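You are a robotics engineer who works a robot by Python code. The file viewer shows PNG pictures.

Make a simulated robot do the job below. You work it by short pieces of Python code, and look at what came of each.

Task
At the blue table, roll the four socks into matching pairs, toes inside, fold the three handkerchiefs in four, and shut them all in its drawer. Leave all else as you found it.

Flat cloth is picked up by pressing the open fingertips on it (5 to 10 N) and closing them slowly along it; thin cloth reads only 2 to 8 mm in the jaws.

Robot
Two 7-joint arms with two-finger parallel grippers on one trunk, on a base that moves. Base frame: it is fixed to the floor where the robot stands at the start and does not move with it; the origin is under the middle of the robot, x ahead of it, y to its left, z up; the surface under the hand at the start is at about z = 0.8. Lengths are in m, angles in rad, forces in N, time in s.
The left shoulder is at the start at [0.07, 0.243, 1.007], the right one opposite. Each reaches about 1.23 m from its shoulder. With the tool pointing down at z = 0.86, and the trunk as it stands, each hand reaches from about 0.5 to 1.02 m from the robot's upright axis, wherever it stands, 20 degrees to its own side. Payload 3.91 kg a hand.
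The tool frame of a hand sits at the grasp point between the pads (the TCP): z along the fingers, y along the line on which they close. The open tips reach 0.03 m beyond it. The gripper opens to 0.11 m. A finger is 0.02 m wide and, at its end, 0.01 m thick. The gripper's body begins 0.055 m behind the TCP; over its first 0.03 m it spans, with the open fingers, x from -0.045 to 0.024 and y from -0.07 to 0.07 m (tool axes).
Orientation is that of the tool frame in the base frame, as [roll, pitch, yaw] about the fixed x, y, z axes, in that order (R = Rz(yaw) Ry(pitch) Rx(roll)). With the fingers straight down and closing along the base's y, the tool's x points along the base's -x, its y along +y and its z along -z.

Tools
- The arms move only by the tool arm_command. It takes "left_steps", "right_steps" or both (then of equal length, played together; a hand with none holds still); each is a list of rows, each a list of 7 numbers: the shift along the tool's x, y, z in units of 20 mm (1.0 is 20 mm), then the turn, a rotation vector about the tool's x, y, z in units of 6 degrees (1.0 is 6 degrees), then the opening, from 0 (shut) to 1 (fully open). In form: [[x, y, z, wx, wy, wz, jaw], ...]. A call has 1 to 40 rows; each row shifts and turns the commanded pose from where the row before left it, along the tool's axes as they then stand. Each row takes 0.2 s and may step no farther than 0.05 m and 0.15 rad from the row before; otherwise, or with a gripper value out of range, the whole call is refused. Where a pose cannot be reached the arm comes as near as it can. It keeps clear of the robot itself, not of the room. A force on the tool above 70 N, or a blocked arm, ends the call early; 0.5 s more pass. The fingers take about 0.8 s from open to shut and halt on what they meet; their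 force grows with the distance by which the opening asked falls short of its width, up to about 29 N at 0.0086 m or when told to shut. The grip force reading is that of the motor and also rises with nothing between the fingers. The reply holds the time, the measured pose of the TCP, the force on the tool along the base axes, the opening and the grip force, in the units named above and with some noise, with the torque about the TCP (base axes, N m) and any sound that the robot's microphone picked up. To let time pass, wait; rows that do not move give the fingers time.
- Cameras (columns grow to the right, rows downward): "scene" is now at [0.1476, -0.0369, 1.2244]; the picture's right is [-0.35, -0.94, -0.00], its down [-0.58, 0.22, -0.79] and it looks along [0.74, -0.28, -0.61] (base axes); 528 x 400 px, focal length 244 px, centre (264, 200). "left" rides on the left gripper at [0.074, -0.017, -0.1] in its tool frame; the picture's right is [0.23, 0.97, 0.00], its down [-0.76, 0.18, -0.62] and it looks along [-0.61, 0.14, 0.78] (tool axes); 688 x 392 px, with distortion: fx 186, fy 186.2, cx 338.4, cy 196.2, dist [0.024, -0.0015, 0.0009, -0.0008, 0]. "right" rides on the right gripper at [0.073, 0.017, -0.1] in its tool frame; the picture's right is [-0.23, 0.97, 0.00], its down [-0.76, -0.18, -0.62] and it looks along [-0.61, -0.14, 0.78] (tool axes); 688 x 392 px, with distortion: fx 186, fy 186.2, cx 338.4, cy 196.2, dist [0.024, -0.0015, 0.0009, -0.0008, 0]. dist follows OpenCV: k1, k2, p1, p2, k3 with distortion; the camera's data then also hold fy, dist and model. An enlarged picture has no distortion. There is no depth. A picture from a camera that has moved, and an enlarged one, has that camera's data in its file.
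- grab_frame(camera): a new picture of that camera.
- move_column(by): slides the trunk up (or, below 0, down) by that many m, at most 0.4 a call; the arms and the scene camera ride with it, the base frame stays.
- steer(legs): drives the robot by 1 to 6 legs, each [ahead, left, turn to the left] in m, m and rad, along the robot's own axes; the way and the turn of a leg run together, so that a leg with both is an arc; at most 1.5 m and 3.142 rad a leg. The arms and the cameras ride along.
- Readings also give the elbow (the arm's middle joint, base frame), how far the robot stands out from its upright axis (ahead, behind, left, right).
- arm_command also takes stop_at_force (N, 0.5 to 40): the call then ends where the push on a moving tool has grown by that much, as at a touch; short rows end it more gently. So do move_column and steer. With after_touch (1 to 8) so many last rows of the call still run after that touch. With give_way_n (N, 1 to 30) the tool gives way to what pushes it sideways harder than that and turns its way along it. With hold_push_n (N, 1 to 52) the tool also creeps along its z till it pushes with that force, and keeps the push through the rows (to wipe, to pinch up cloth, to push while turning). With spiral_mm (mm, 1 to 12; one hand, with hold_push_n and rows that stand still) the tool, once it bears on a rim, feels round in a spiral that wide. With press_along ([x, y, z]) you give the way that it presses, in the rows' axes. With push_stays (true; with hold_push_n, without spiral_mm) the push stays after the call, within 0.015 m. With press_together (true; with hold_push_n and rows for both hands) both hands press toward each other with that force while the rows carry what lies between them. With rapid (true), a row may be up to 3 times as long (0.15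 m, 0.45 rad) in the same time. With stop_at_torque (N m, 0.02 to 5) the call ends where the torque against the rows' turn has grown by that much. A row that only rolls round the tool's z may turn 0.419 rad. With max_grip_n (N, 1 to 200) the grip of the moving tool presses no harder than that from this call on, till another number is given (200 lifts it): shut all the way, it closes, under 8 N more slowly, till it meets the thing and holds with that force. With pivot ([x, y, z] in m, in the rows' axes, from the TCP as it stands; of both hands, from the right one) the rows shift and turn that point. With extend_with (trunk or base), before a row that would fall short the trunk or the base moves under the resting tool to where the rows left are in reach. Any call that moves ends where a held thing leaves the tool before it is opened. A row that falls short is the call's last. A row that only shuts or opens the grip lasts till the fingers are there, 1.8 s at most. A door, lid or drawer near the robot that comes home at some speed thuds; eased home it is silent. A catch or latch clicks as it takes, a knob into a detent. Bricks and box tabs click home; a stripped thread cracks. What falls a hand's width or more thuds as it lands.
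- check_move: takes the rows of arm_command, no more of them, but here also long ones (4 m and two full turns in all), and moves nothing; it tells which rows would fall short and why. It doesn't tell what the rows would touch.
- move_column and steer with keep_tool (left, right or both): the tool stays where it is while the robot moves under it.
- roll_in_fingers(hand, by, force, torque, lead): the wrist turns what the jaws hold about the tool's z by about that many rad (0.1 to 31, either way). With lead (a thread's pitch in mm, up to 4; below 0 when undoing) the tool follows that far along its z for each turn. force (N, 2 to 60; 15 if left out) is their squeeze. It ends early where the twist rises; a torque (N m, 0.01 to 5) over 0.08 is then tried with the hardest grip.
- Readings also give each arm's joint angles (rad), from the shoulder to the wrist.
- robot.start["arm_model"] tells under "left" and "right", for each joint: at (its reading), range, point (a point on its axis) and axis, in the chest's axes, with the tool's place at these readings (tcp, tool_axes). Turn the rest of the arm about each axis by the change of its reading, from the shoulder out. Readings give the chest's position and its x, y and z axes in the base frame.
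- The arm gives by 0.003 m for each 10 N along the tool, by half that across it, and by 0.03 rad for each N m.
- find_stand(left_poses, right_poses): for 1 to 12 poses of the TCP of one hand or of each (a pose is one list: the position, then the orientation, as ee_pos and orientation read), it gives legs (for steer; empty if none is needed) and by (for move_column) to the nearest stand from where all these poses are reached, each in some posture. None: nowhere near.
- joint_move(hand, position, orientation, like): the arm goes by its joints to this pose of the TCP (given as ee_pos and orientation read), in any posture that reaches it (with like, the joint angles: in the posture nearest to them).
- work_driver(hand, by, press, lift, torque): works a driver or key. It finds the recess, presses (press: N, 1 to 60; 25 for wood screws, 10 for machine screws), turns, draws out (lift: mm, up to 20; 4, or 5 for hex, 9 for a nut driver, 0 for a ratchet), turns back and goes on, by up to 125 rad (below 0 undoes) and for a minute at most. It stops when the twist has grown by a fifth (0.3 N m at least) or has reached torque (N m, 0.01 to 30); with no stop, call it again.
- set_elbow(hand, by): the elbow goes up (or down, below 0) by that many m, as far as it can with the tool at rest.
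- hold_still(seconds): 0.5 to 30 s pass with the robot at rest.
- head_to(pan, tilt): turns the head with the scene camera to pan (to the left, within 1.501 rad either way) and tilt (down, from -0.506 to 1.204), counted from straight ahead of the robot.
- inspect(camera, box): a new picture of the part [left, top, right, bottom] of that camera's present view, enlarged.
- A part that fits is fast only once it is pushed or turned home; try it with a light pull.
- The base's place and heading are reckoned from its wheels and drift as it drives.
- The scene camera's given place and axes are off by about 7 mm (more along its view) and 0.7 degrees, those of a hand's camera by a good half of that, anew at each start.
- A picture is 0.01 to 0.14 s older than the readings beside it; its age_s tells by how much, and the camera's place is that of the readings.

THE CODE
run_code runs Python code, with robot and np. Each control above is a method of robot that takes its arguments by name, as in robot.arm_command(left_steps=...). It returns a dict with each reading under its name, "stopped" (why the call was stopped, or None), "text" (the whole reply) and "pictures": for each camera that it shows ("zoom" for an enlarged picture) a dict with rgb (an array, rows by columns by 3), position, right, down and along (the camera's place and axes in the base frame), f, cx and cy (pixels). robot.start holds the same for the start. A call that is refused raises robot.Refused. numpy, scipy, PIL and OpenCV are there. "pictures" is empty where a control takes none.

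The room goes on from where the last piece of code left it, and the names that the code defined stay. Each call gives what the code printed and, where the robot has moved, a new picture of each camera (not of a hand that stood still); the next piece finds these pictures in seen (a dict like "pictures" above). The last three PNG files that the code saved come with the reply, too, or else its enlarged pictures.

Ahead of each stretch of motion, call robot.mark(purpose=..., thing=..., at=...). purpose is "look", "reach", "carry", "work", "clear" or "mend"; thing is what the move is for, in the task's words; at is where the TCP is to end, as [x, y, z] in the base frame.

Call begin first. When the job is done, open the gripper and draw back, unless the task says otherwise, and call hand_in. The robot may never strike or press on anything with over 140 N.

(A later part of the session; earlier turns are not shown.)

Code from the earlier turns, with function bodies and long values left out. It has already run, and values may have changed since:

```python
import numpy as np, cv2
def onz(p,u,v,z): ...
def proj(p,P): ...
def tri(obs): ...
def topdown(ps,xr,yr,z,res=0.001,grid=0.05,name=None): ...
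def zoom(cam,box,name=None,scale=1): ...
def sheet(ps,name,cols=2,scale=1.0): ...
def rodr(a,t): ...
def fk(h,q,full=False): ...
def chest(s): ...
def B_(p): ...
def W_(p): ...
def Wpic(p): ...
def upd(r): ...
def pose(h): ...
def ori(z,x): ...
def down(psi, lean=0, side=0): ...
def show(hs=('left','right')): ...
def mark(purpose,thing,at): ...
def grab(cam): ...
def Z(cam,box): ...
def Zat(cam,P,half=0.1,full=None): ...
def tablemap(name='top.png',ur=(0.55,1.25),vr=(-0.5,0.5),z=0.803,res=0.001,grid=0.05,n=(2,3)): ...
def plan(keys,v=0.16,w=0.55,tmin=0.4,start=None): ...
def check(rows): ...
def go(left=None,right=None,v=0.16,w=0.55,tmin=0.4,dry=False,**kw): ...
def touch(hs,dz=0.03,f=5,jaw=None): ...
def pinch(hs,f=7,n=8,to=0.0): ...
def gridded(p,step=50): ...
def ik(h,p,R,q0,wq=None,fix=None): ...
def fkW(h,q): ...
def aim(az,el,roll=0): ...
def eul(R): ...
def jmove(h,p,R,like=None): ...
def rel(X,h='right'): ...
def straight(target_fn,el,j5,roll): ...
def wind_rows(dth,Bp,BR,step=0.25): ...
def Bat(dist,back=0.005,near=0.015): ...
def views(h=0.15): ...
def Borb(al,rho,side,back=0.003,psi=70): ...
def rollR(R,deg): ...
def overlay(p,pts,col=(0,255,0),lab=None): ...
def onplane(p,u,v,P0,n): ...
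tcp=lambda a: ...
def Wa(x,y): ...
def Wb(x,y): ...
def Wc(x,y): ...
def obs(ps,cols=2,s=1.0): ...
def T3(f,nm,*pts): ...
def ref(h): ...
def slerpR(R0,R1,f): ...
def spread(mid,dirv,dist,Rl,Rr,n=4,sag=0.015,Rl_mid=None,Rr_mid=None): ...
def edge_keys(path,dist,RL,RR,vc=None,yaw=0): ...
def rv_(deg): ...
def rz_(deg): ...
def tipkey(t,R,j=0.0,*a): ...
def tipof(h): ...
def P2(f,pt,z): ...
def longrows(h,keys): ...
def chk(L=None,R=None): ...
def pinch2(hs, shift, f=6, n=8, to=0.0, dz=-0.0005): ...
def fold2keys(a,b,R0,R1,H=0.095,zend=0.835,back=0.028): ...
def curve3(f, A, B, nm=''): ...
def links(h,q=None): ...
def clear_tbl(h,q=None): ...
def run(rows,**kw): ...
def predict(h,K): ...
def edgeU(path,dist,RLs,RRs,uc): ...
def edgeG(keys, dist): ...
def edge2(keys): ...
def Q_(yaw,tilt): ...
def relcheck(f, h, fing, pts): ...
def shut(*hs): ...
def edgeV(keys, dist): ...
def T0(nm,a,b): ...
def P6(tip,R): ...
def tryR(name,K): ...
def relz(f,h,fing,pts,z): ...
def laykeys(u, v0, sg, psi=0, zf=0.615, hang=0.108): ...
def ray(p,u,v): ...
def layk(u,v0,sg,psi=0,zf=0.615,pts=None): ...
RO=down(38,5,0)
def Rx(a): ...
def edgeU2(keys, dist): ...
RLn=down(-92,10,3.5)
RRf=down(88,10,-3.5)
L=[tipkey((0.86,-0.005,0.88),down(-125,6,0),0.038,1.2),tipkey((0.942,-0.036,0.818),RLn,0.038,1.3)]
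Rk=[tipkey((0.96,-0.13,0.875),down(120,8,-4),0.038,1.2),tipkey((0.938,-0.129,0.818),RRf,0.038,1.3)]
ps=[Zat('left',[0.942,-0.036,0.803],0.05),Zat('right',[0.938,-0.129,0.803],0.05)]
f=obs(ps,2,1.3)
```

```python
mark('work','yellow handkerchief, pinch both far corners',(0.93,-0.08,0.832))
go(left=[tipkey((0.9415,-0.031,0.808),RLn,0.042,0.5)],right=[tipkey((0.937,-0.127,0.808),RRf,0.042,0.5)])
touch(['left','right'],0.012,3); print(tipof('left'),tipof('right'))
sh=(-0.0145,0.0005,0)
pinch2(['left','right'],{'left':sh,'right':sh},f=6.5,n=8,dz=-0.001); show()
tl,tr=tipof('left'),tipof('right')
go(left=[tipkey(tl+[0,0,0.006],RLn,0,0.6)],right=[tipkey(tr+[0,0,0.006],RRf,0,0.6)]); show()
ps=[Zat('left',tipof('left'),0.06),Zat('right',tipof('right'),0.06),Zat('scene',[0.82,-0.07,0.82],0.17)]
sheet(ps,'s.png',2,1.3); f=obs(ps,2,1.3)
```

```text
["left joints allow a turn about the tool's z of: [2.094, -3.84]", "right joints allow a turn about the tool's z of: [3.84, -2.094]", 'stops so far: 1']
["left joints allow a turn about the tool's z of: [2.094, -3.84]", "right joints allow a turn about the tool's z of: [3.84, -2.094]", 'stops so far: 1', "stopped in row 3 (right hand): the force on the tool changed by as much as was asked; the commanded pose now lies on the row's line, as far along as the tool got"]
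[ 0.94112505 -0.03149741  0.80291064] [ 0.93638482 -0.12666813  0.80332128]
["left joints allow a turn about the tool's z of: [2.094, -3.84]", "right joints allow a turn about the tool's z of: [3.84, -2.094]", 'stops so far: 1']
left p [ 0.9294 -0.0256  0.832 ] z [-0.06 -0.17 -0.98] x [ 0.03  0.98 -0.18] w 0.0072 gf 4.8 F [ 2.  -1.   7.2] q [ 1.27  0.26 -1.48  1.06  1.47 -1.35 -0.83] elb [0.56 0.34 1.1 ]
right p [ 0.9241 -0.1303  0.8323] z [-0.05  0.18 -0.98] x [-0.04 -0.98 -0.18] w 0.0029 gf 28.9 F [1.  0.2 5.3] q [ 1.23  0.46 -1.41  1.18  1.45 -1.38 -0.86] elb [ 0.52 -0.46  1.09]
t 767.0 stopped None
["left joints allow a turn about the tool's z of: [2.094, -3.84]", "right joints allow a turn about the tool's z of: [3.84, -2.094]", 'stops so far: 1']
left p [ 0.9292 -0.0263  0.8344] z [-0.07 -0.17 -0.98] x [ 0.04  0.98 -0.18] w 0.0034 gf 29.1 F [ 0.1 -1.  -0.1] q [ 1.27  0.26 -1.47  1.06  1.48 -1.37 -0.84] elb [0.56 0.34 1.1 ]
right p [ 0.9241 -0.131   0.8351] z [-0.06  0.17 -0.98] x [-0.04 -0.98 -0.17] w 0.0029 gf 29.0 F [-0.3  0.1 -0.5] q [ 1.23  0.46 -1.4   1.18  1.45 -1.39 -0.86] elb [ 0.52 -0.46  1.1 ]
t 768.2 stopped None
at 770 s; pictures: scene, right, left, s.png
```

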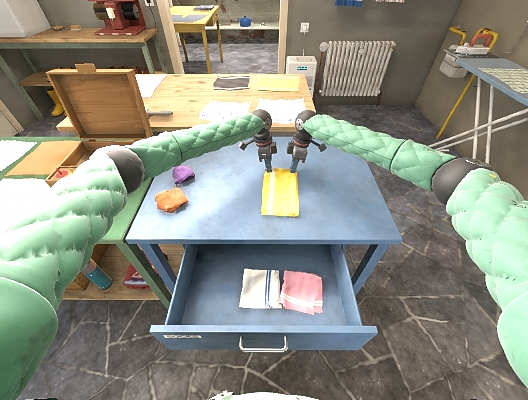

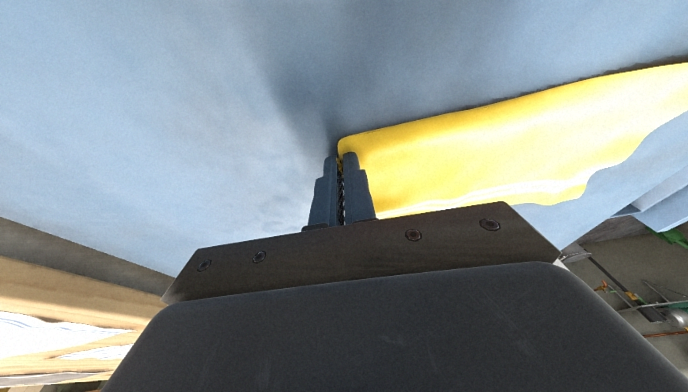

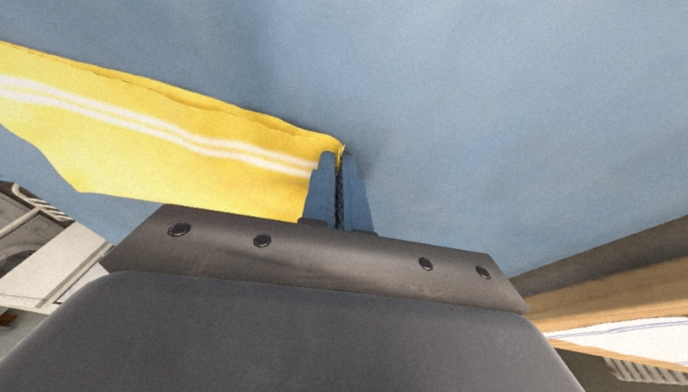

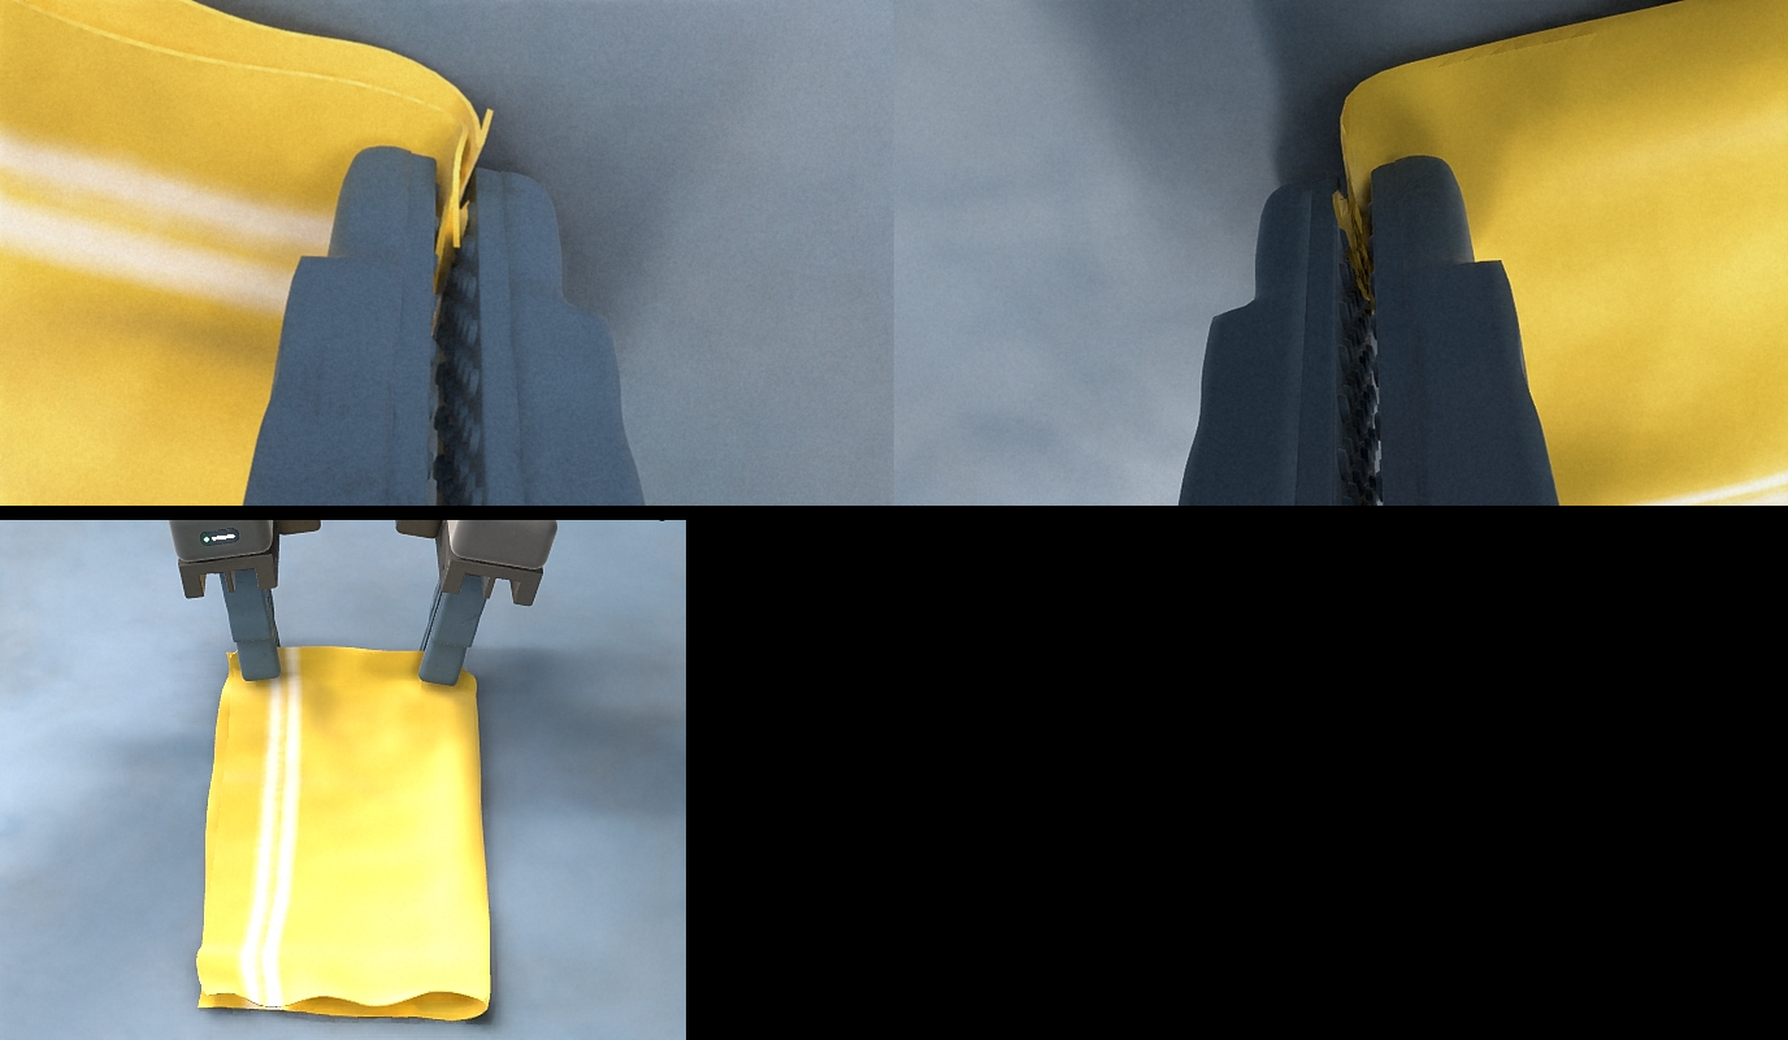

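```python
tl,tr=tipof('left'),tipof('right')
a=onz(*f((261,680))[0],tl[2]+0.001); b=onz(*f((438,685))[0],tr[2]+0.001)
off=(a+b)/2-((tl+tr)/2+[-0.012,0,0.001]); off[2]=0; print('scene off',np.round(off,4))
N=[onz(*x,z)-off for x,z in zip(f((198,1008),(489,1012)),(0.802,0.806))]; print(np.round(N,4),tl,tr)
e=N[0]-N[1]; e[2]=0; Wd=np.linalg.norm(e); e/=Wd; nrm=np.array([e[1],-e[0],0]); yaw=np.degrees(np.arctan2(e[1],e[0]))-90; print('yaw',yaw,'width',Wd)
dd=np.linalg.norm((tl-tr)[:2]); mid=(N[0]+N[1])/2+nrm*0.026
bL=mid+e*dd/2; bR=mid-e*dd/2; bL[2]=bR[2]=0.812; print(bL,bR)
RLe=down(-90+yaw,10,-15); RRe=down(90+yaw,10,15); print(RLe[:,2],RRe[:,2])
L=fold2keys(tl,bL,RLn,RLe,H=0.095); Rk=fold2keys(tr,bR,RRf,RRe,H=0.095)
L=[(k[0],k[1],k[2],k[3]*1.3) for k in L]; Rk=[(k[0],k[1],k[2],k[3]*1.3) for k in Rk]
predict('left',L); predict('right',Rk); print(go(left=L,right=Rk,dry=True)['text'])
mark('work','yellow handkerchief, second fold',(0.735,-0.06,0.865))
go(left=L,right=Rk); show()
ps=[Z('left',[200,60,480,220]),Z('right',[200,60,480,220]),Zat('scene',[0.76,-0.07,0.82],0.12)]
sheet(ps,'s.png',2,1.3); f=obs(ps,2,1.3)
```

```text
scene off [-0.0022  0.0006  0.    ]
[[ 0.6909  0.0018  0.802 ]
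 [ 0.6842 -0.1291  0.806 ]] [ 0.92702742 -0.03142092  0.80492891] [ 0.92237245 -0.12575654  0.80560944]
yaw -2.9102833132004093 width 0.13108829128124402
[ 0.71589635 -0.01784517  0.812     ] [ 0.7111009  -0.11217375  0.812     ]
[ 0.24996915 -0.18065574 -0.95125124] [ 0.26700132  0.15437412 -0.95125124]
left [ 1.3   0.36 -1.47  1.3   1.43 -1.37 -0.68] [0.56 0.4  1.12] (0.277, 0.277)
left [ 1.32  0.47 -1.47  1.59  1.34 -1.36 -0.49] [0.55 0.45 1.13] (0.318, 0.318)
left [ 1.27  0.53 -1.5   1.75  1.17 -1.3  -0.35] [0.53 0.48 1.11] (0.287, 0.287)
left [ 1.23  0.56 -1.53  1.84  1.03 -1.26 -0.27] [0.51 0.49 1.09] (0.25, 0.25)
right [ 1.25  0.55 -1.4   1.4   1.42 -1.39 -0.72] [ 0.51 -0.5   1.11] (0.277, 0.277)
right [ 1.26  0.66 -1.39  1.68  1.33 -1.38 -0.54] [ 0.48 -0.55  1.12] (0.315, 0.318)
right [ 1.2   0.72 -1.41  1.84  1.16 -1.31 -0.4 ] [ 0.46 -0.57  1.11] (0.287, 0.287)
right [ 1.15  0.75 -1.44  1.92  1.02 -1.27 -0.31] [ 0.44 -0.59  1.09] (0.25, 0.25)
17 rows; every row is in reach
every row is in reach
["left joints allow a turn about the tool's z of: [2.967, -4.189]", "right joints allow a turn about the tool's z of: [4.363, -2.793]", 'stops so far: 1']
left p [ 0.7358 -0.0148  0.8637] z [ 0.25 -0.18 -0.95] x [ 0.05  0.98 -0.17] w 0.0034 gf 29.1 F [ 0.4 -2.2  0. ] q [ 1.24  0.55 -1.55  1.83  1.04 -1.25 -0.26] elb [0.51 0.49 1.1 ]
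right p [ 0.731  -0.1197  0.8643] z [ 0.26  0.15 -0.95] x [-0.05 -0.98 -0.17] w 0.0029 gf 28.4 F [-0.4  1.  -0.4] q [ 1.16  0.75 -1.46  1.91  1.04 -1.26 -0.31] elb [ 0.44 -0.59  1.09]
t 776.5 stopped None
at 776 s; pictures: scene, right, left, s.png
```

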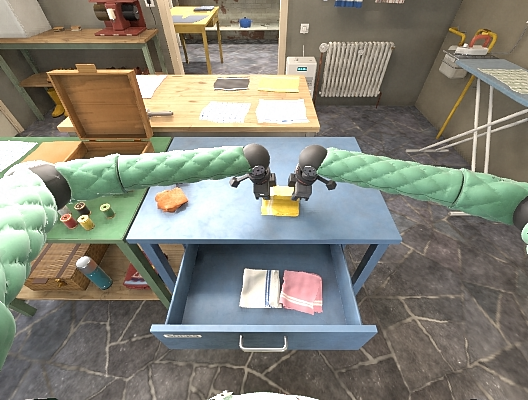

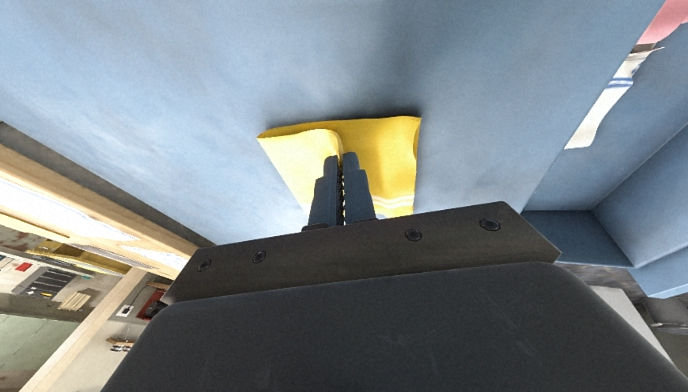

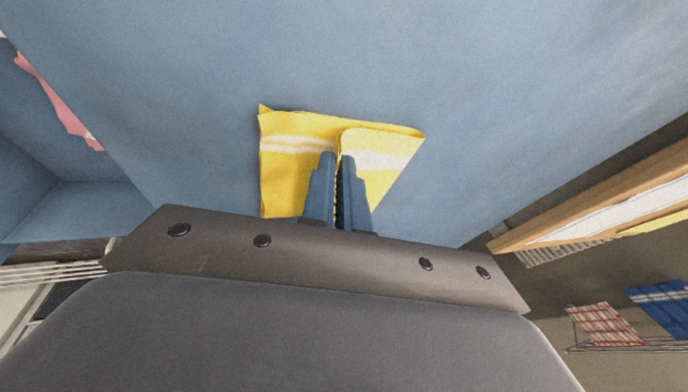

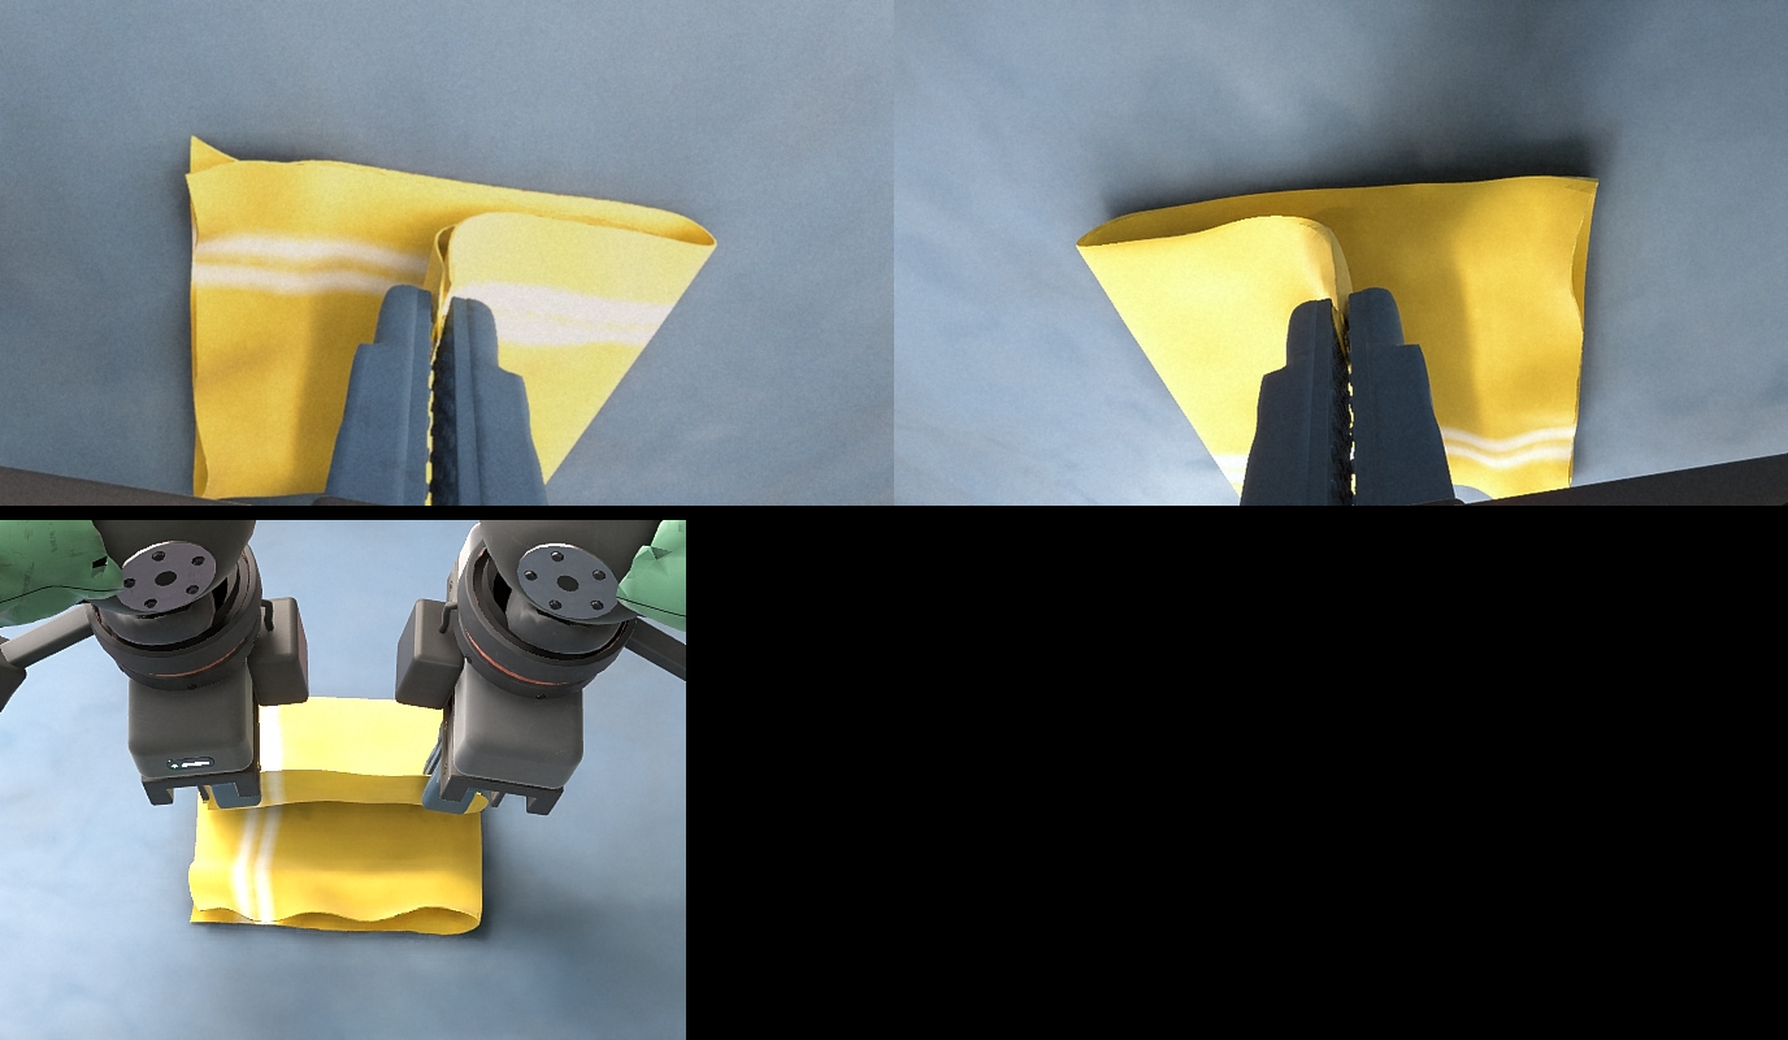

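```python
for x,z in zip(f((192,137),(187,175),(1597,180),(716,243),(1077,245)),(0.802,0.808,0.808,0.808,0.808)): print(np.round(onz(*x,z),4))
RLe2=down(-90+yaw,10,-26); RRe2=down(90+yaw,10,26)
bL[2]=bR[2]=0.815
go(left=[tipkey(bL,RLe2,0,1.1)],right=[tipkey(bR,RRe2,0,1.1)]); show()
ps=[Z('left',[200,60,480,220]),Z('right',[200,60,480,220])]
sheet(ps,'s.png',2,1.3); f=obs(ps,2,1.3)
```

```text
[0.687  0.0083 0.802 ]
[0.6858 0.0026 0.808 ]
[ 0.6769 -0.1288  0.808 ]
[ 0.8332 -0.0021  0.808 ]
[ 0.8202 -0.1388  0.808 ]
["left joints allow a turn about the tool's z of: [3.665, -4.189]", "right joints allow a turn about the tool's z of: [4.363, -3.491]", 'stops so far: 1']
left p [ 0.7036 -0.0126  0.8409] z [ 0.43 -0.17 -0.88] x [ 0.05  0.98 -0.17] w 0.0034 gf 28.9 F [ 0.5 -1.1  0.1] q [ 1.19  0.58 -1.6   1.95  0.74 -1.23 -0.08] elb [0.49 0.5  1.08]
right p [ 0.698  -0.1158  0.841 ] z [ 0.45  0.13 -0.88] x [-0.05 -0.98 -0.17] w 0.0029 gf 28.7 F [-0.5 -0.2 -0.4] q [ 1.09  0.78 -1.49  2.03  0.73 -1.23 -0.15] elb [ 0.41 -0.6   1.07]
t 778.1 stopped None
at 778 s; pictures: scene, right, left, s.png
```

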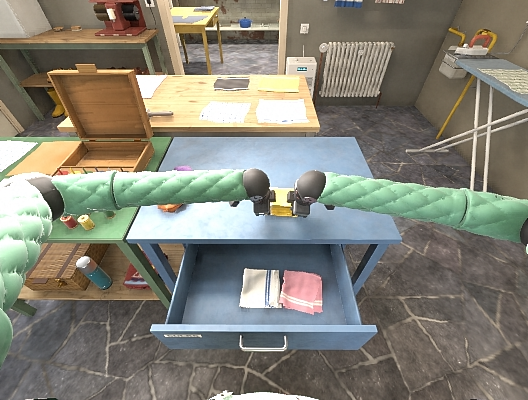

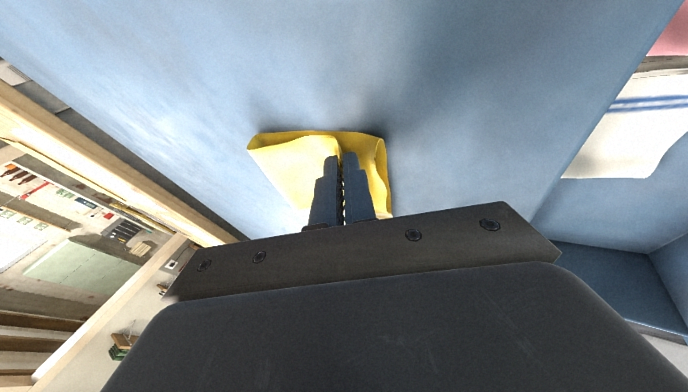

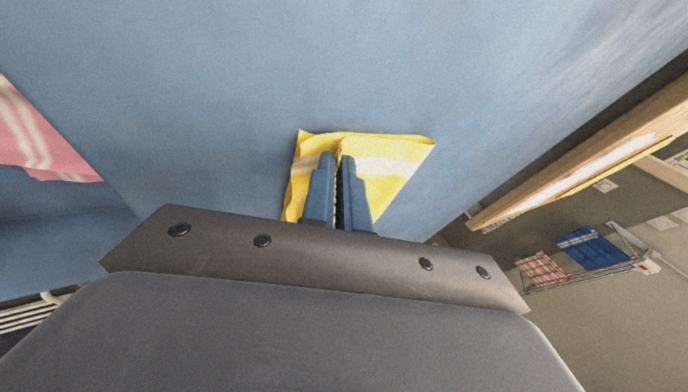

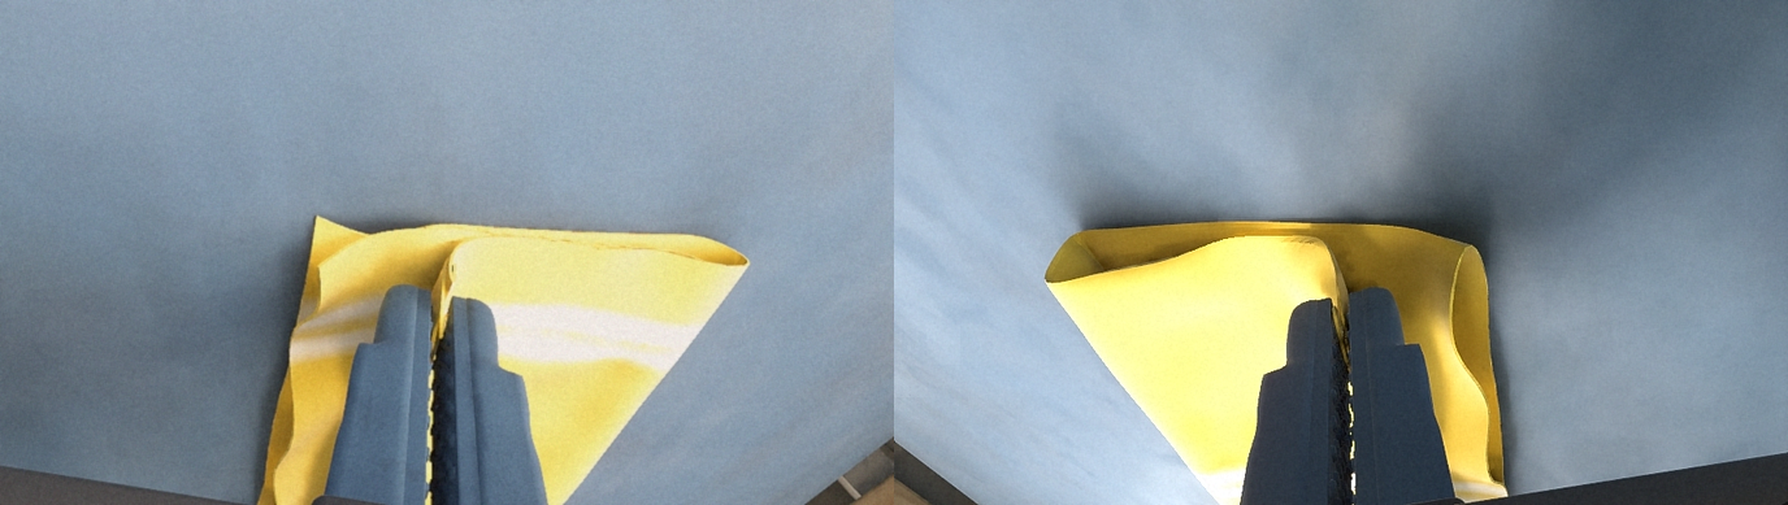

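```python
RY=down(86,0,-4)
L=[tipkey(bL+[-0.003,0.001,-0.001],RLe2,0,0.4),tipkey(bL+[-0.007,0.001,0.002],RLe2,0.024,0.6),tipkey(bL+[-0.028,0.007,0.037],RLe2,0.03,0.6),tipkey((0.70,0.08,0.895),down(-70,6,-10),0.05,0.9),tipkey((0.72,0.20,0.91),down(-25,5,0),0.08,1.2)]
Rk=[tipkey(bR+[-0.004,0.001,-0.001],RRe2,0,0.4),tipkey(bR+[-0.008,0.001,0.002],RRe2,0.024,0.6),tipkey(bR+[-0.029,-0.005,0.037],RRe2,0.03,0.6),tipkey((0.72,-0.115,0.885),down(87,6,12),0.045,0.9),tipkey((0.805,-0.075,0.865),RY,0.058,1.2)]
print(go(left=L,right=Rk,dry=True)['text'])
mark('clear','yellow handkerchief',(0.807,-0.075,0.895))
go(left=L,right=Rk); show()
ps=[Z('right',[250,0,600,240]),Zat('scene',[0.76,-0.07,0.81],0.11)]
sheet(ps,'s.png',2,1.3); f=obs(ps,2,1.3)
```

```text
20 rows; every row is in reach
every row is in reach
["left joints allow a turn about the tool's z of: [3.665, -2.443]", "right joints allow a turn about the tool's z of: [3.665, -2.443]", 'stops so far: 1']
left p [0.7182 0.2013 0.9398] z [ 0.08 -0.04 -1.  ] x [-0.9   0.42 -0.09] w 0.0798 gf 0.3 F [ 0.1 -0.3  0.1] q [ 1.23  0.86 -1.37  1.94  1.28 -1.52  0.62] elb [0.42 0.63 1.14]
right p [ 0.8068 -0.0765  0.8953] z [-0.07  0.   -1.  ] x [-0.07 -1.    0.  ] w 0.0589 gf 0.1 F [-0.2 -0.6 -0.3] q [ 1.27  0.52 -1.45  1.56  1.37 -1.57 -0.48] elb [ 0.52 -0.48  1.12]
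t 783.8 stopped None
at 784 s; pictures: scene, right, left, s.png
```

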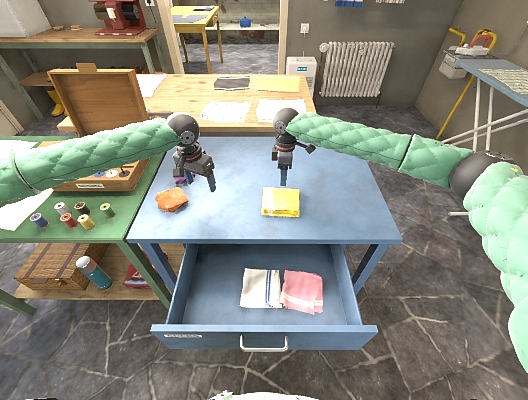

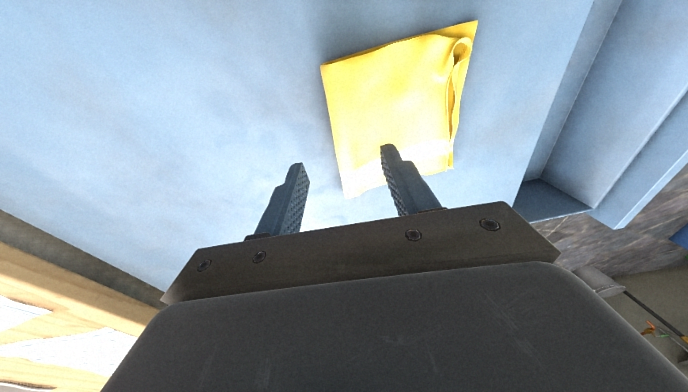

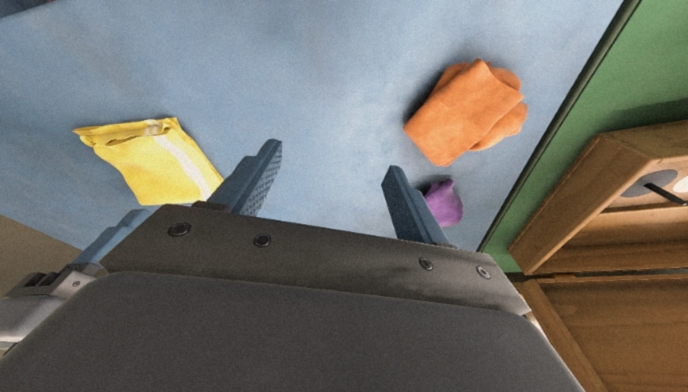

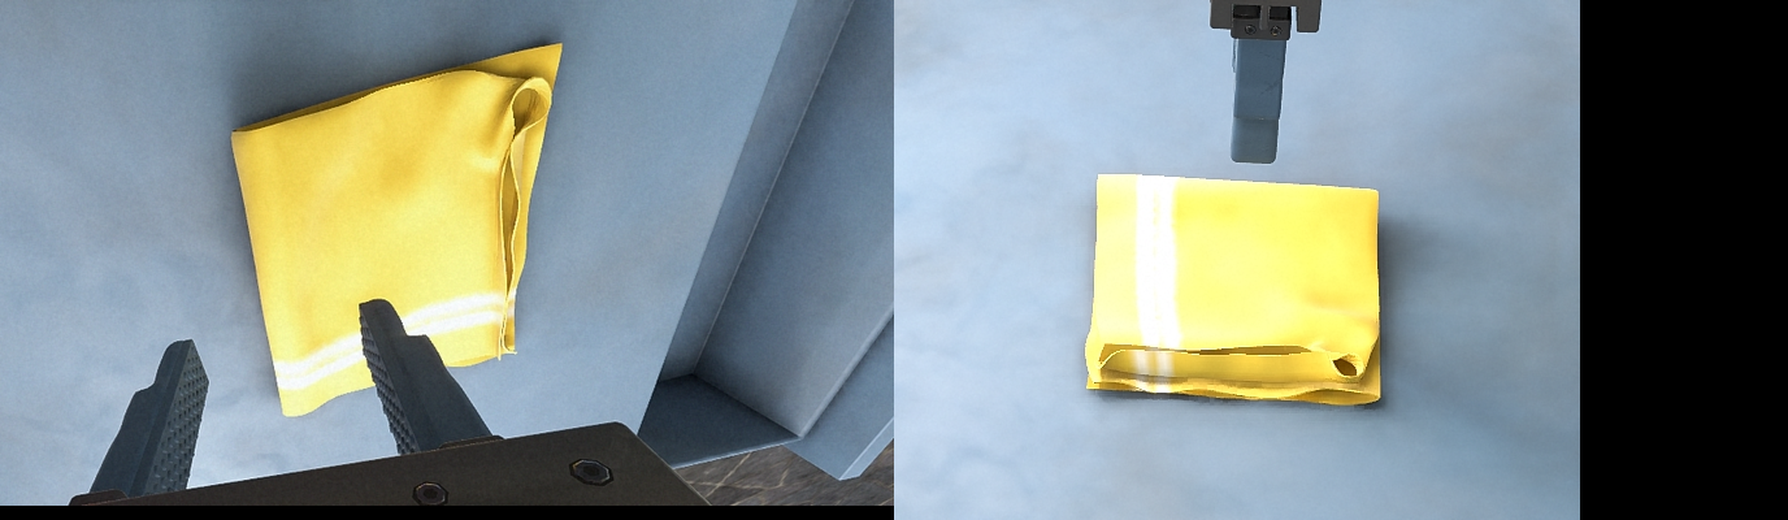

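```python
A=T3(f,'spine R',(232,133),(1379,189)); B=T3(f,'spine L',(284,414),(1098,175)); T3(f,'near R',(562,44),(1380,397)); T3(f,'near L',(514,350),(1086,388))
print([np.round(onz(*x,0.808),4) for x in f((232,133),(258,280),(284,414))])
p,R=pose('right'); t=tipof('right'); c=t+0.01*R[:,0]
F=[onplane(*x,c,R[:,2]) for x in f((192,340),(360,304))]; print('cam off',np.round((F[0]+F[1])/2-c,4))
```

```text
spine R [ 0.7956 -0.1399  0.8216] [0.8 0.8]
spine L [ 0.8145 -0.0033  0.8128] [1.1 1.1]
near R [ 0.6741 -0.1288  0.81  ] [0.9 0.9]
near L [0.6808 0.002  0.8079] [1.6 1.6]
[array([ 0.7957, -0.1401,  0.808 ]), array([ 0.804 , -0.0826,  0.808 ]), array([ 8.145e-01, -7.000e-04,  8.080e-01])]
cam off [-0.0043 -0.0002  0.0003]
at 784 s; pictures: none, as the robot has not moved
```

```python
RY=down(83,0,-3.5)
mark('reach','yellow handkerchief',(0.791,-0.072,0.832))
go(right=[tipkey((0.7895,-0.072,0.816),RY,0.061,0.8)])
touch(['right'],0.02,3); print(tipof('right'))
ps=[Z('right',[250,20,600,250])]
pinch2(['right'],{'right':(-0.024,0.003,0)},f=6.5,n=9,dz=-0.001); show()
ps+=[Z('right',[250,20,600,250]),Zat('scene',[0.76,-0.07,0.81],0.11),Zat('left',[0.76,-0.07,0.81],0.1)]
sheet(ps,'s.png',2,1.3); f=obs(ps,2,1.3)
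```

```text
["right joints allow a turn about the tool's z of: [3.491, -2.443]", 'stops so far: 1']
["right joints allow a turn about the tool's z of: [3.665, -2.443]", 'stops so far: 1', "stopped in row 5 (right hand): the force on the tool changed by as much as was asked; the commanded pose now lies on the row's line, as far along as the tool got"]
[ 0.78971632 -0.07236091  0.80224641]
["right joints allow a turn about the tool's z of: [3.491, -2.618]", 'stops so far: 1']
left p [0.7181 0.2012 0.9398] z [ 0.08 -0.04 -1.  ] x [-0.9   0.42 -0.09] w 0.0798 gf 0.0 F [ 0.3 -0.4 -0.2] q [ 1.23  0.86 -1.37  1.94  1.28 -1.51  0.62] elb [0.42 0.62 1.14]
right p [ 0.768  -0.0694  0.8315] z [-0.06  0.   -1.  ] x [-0.13 -0.99  0.  ] w 0.0104 gf 27.7 F [ 1.4 -1.2  6. ] q [ 1.2   0.53 -1.48  1.61  1.3  -1.5  -0.38] elb [ 0.5  -0.49  1.08]
t 789.7 stopped None
at 790 s; pictures: scene, right, s.png
```

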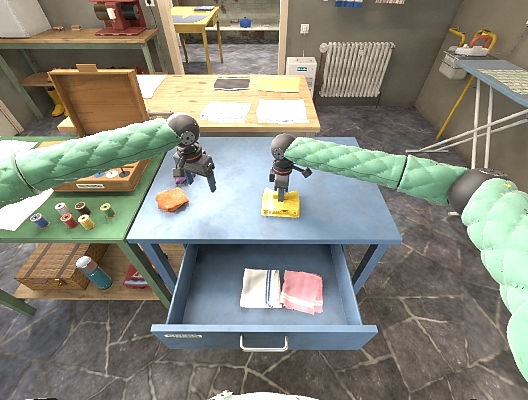

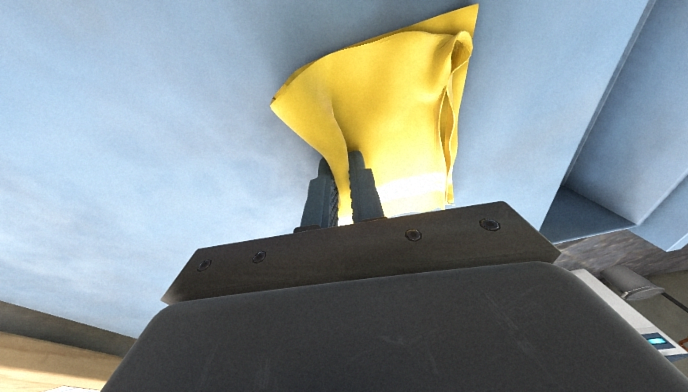

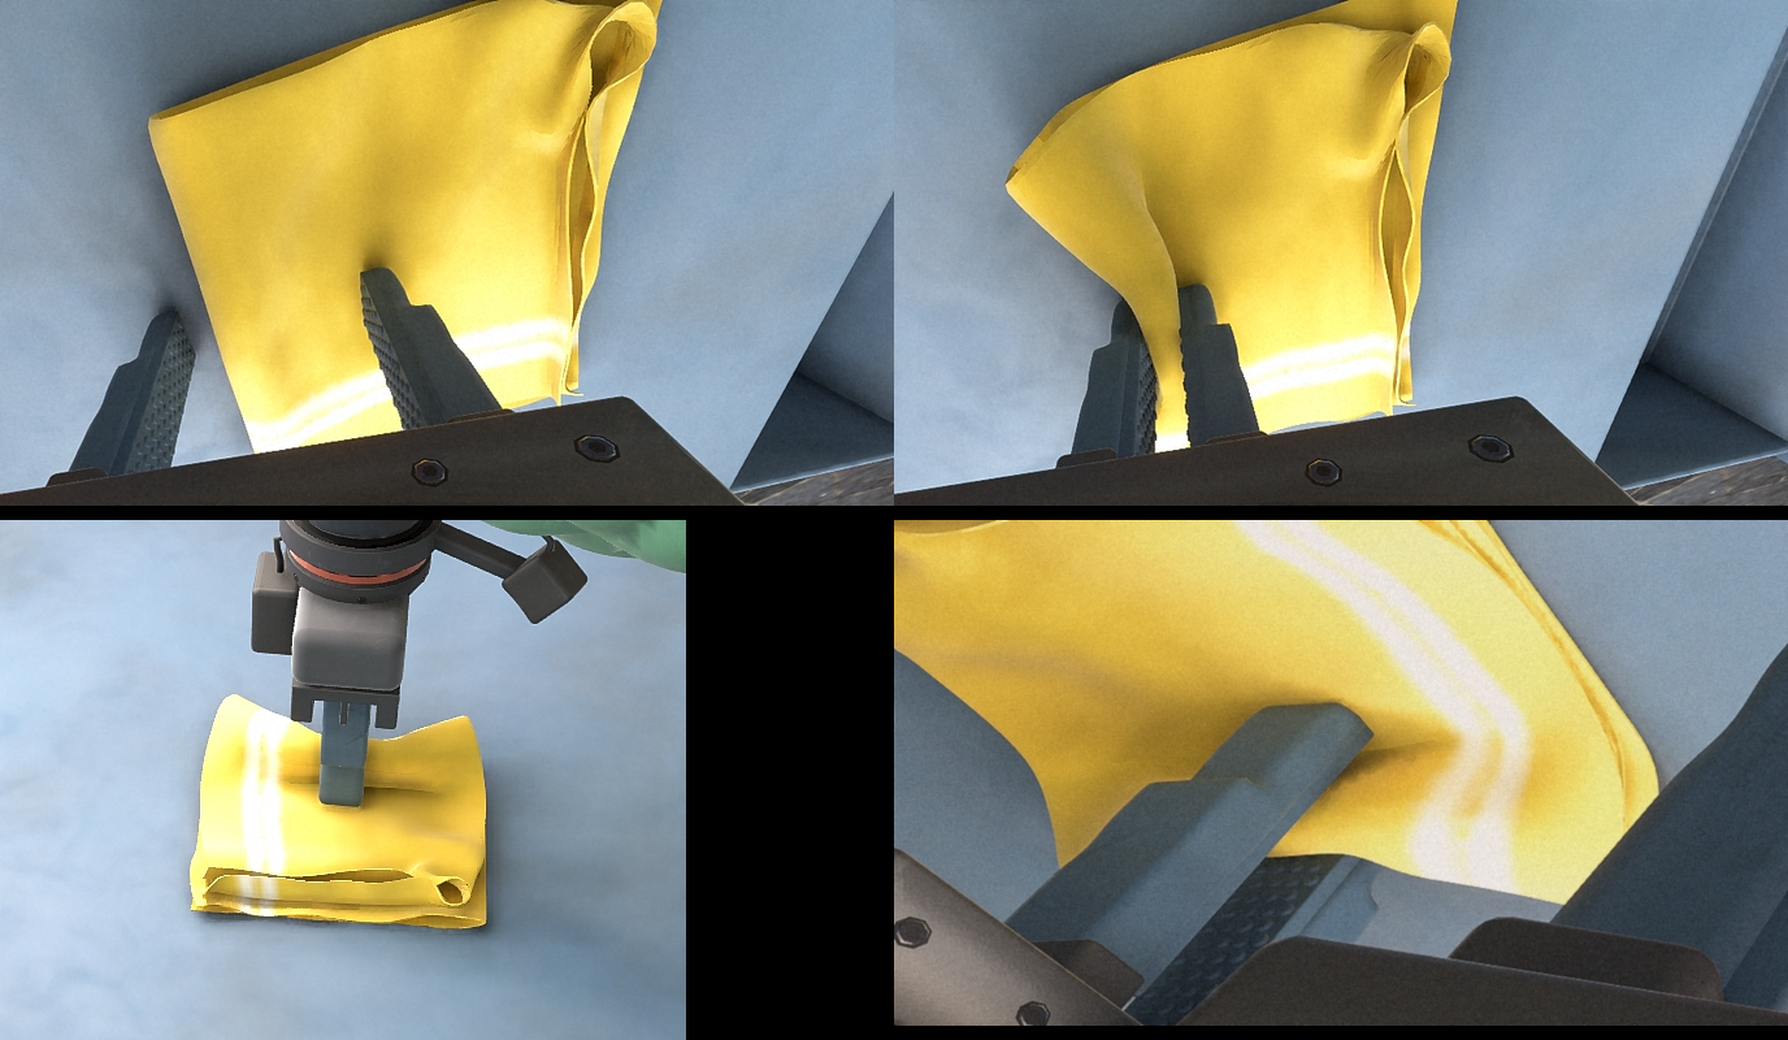

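```python
t=tipof('right')
KR=[tipkey(t+[0,0,0.006],RY,0,0.4),tipkey((0.745,-0.066,0.87),down(83,0,-2),0,0.8),tipkey((0.71,-0.04,0.945),down(72,0,0),0,0.9)]
KL=[(np.array([0.722,0.215,0.94]),down(-16,5,0),0.085,0.4),(np.array([0.73,0.27,0.937]),down(12,5,0),0.10,0.8),(np.array([0.735,0.31,0.93]),RO,0.11,0.9)]
mark('carry','yellow handkerchief',(0.497,0.094,0.66))
go(left=KL,right=KR); show()
ps=[Zat('scene',[0.71,-0.04,0.91],0.11),Z('right',[240,20,500,240])]
sheet(ps,'s.png',2,1.3); f=obs(ps,2,1.3)
```

```text
["left joints allow a turn about the tool's z of: [4.538, -1.745]", "right joints allow a turn about the tool's z of: [3.142, -2.967]", 'stops so far: 1']
left p [0.7349 0.3104 0.9296] z [ 0.07  0.05 -1.  ] x [-0.79 -0.61 -0.08] w 0.1098 gf 0.0 F [ 0.5 -0.5 -0.3] q [ 1.15  0.97 -1.29  1.88  1.24 -1.57  1.55] elb [0.37 0.66 1.13]
right p [ 0.709  -0.0404  0.9728] z [ 0.    0.01 -1.  ] x [-0.31 -0.95 -0.  ] w 0.0102 gf 27.0 F [-0.6 -0.8 -0.7] q [ 1.3   0.56 -1.4   1.86  1.35 -1.65 -0.  ] elb [ 0.51 -0.51  1.13]
t 792.4 stopped None
at 793 s; pictures: scene, right, left, s.png
```

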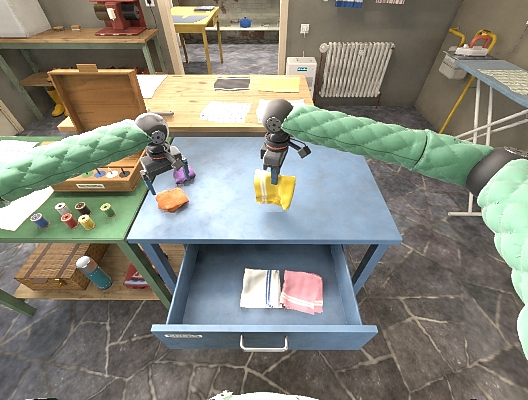

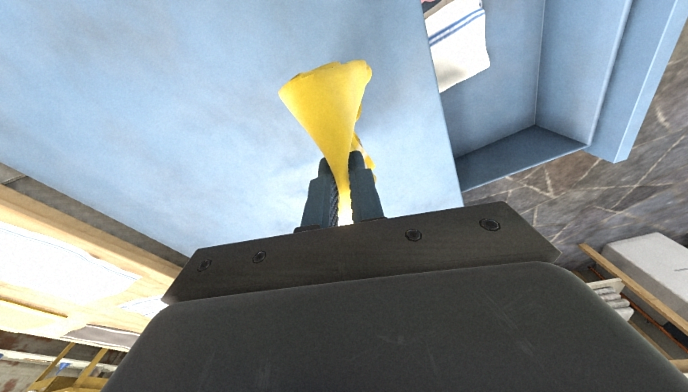

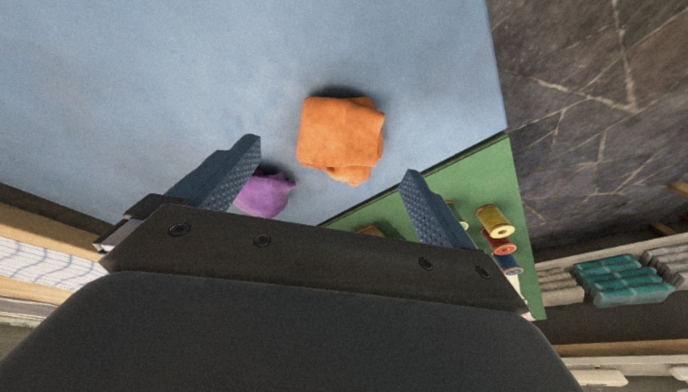

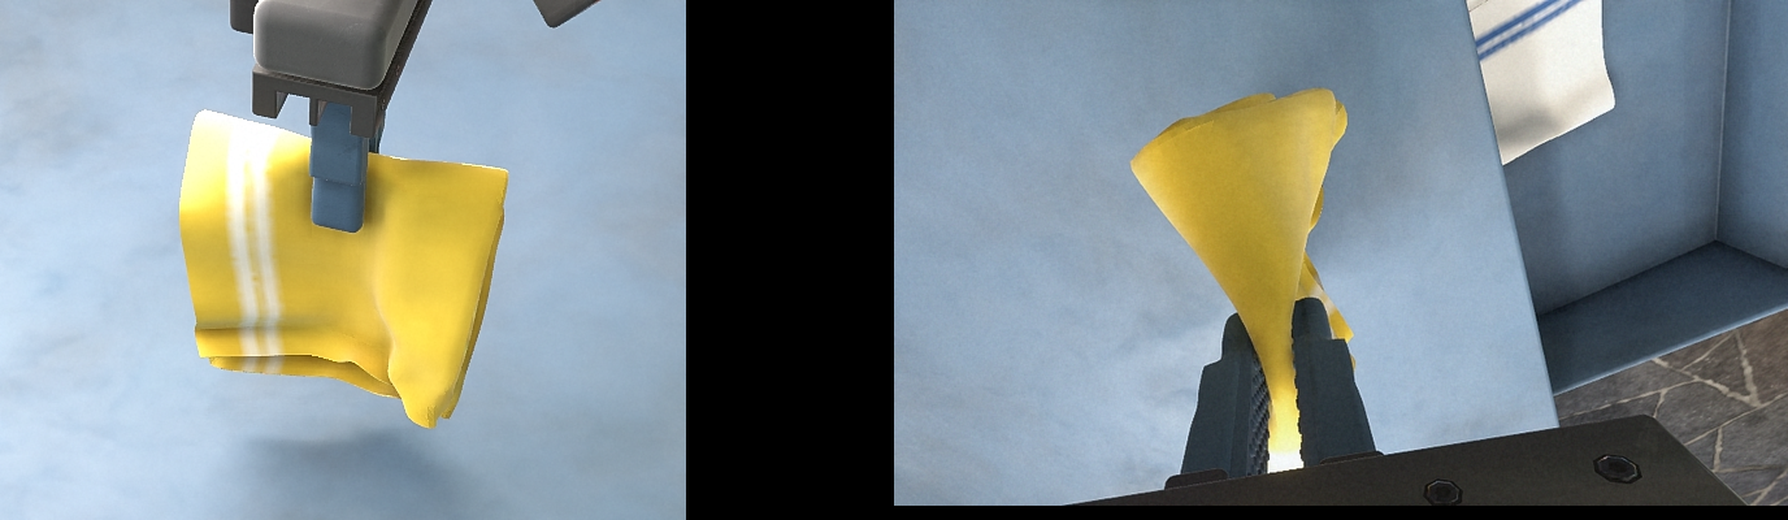

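```python
K1=[tipkey((0.62,0.07,0.95),down(38,0,0),0,1.1),tipkey((0.51,0.185,0.90),down(8,0,0),0,1.2),tipkey((0.495,0.215,0.79),down(0,0,0),0,0.9),tipkey((0.495,0.226,0.745),down(0,0,0),0,0.5)]
go(right=K1); show()
ps=[Z('scene',[172,254,226,308]),Z('right',[240,20,440,200])]
sheet(ps,'s.png',2,1.3); f=obs(ps,2,1.3)
```

```text
["right joints allow a turn about the tool's z of: [1.745, -4.887]", 'stops so far: 1']
left p [0.735  0.3104 0.9298] z [ 0.07  0.05 -1.  ] x [-0.79 -0.61 -0.08] w 0.1098 gf 0.1 F [ 0.5 -0.2  0. ] q [ 1.16  0.96 -1.29  1.88  1.24 -1.58  1.55] elb [0.37 0.66 1.13]
right p [0.4943 0.2253 0.7732] z [ 0.  0. -1.] x [-1.   -0.01 -0.  ] w 0.0102 gf 27.0 F [-0.7 -0.8 -0.6] q [ 1.04  0.12 -1.62  1.81  1.01 -1.58  1.68] elb [ 0.51 -0.28  0.98]
t 797.3 stopped None
at 798 s; pictures: scene, right, s.png
```

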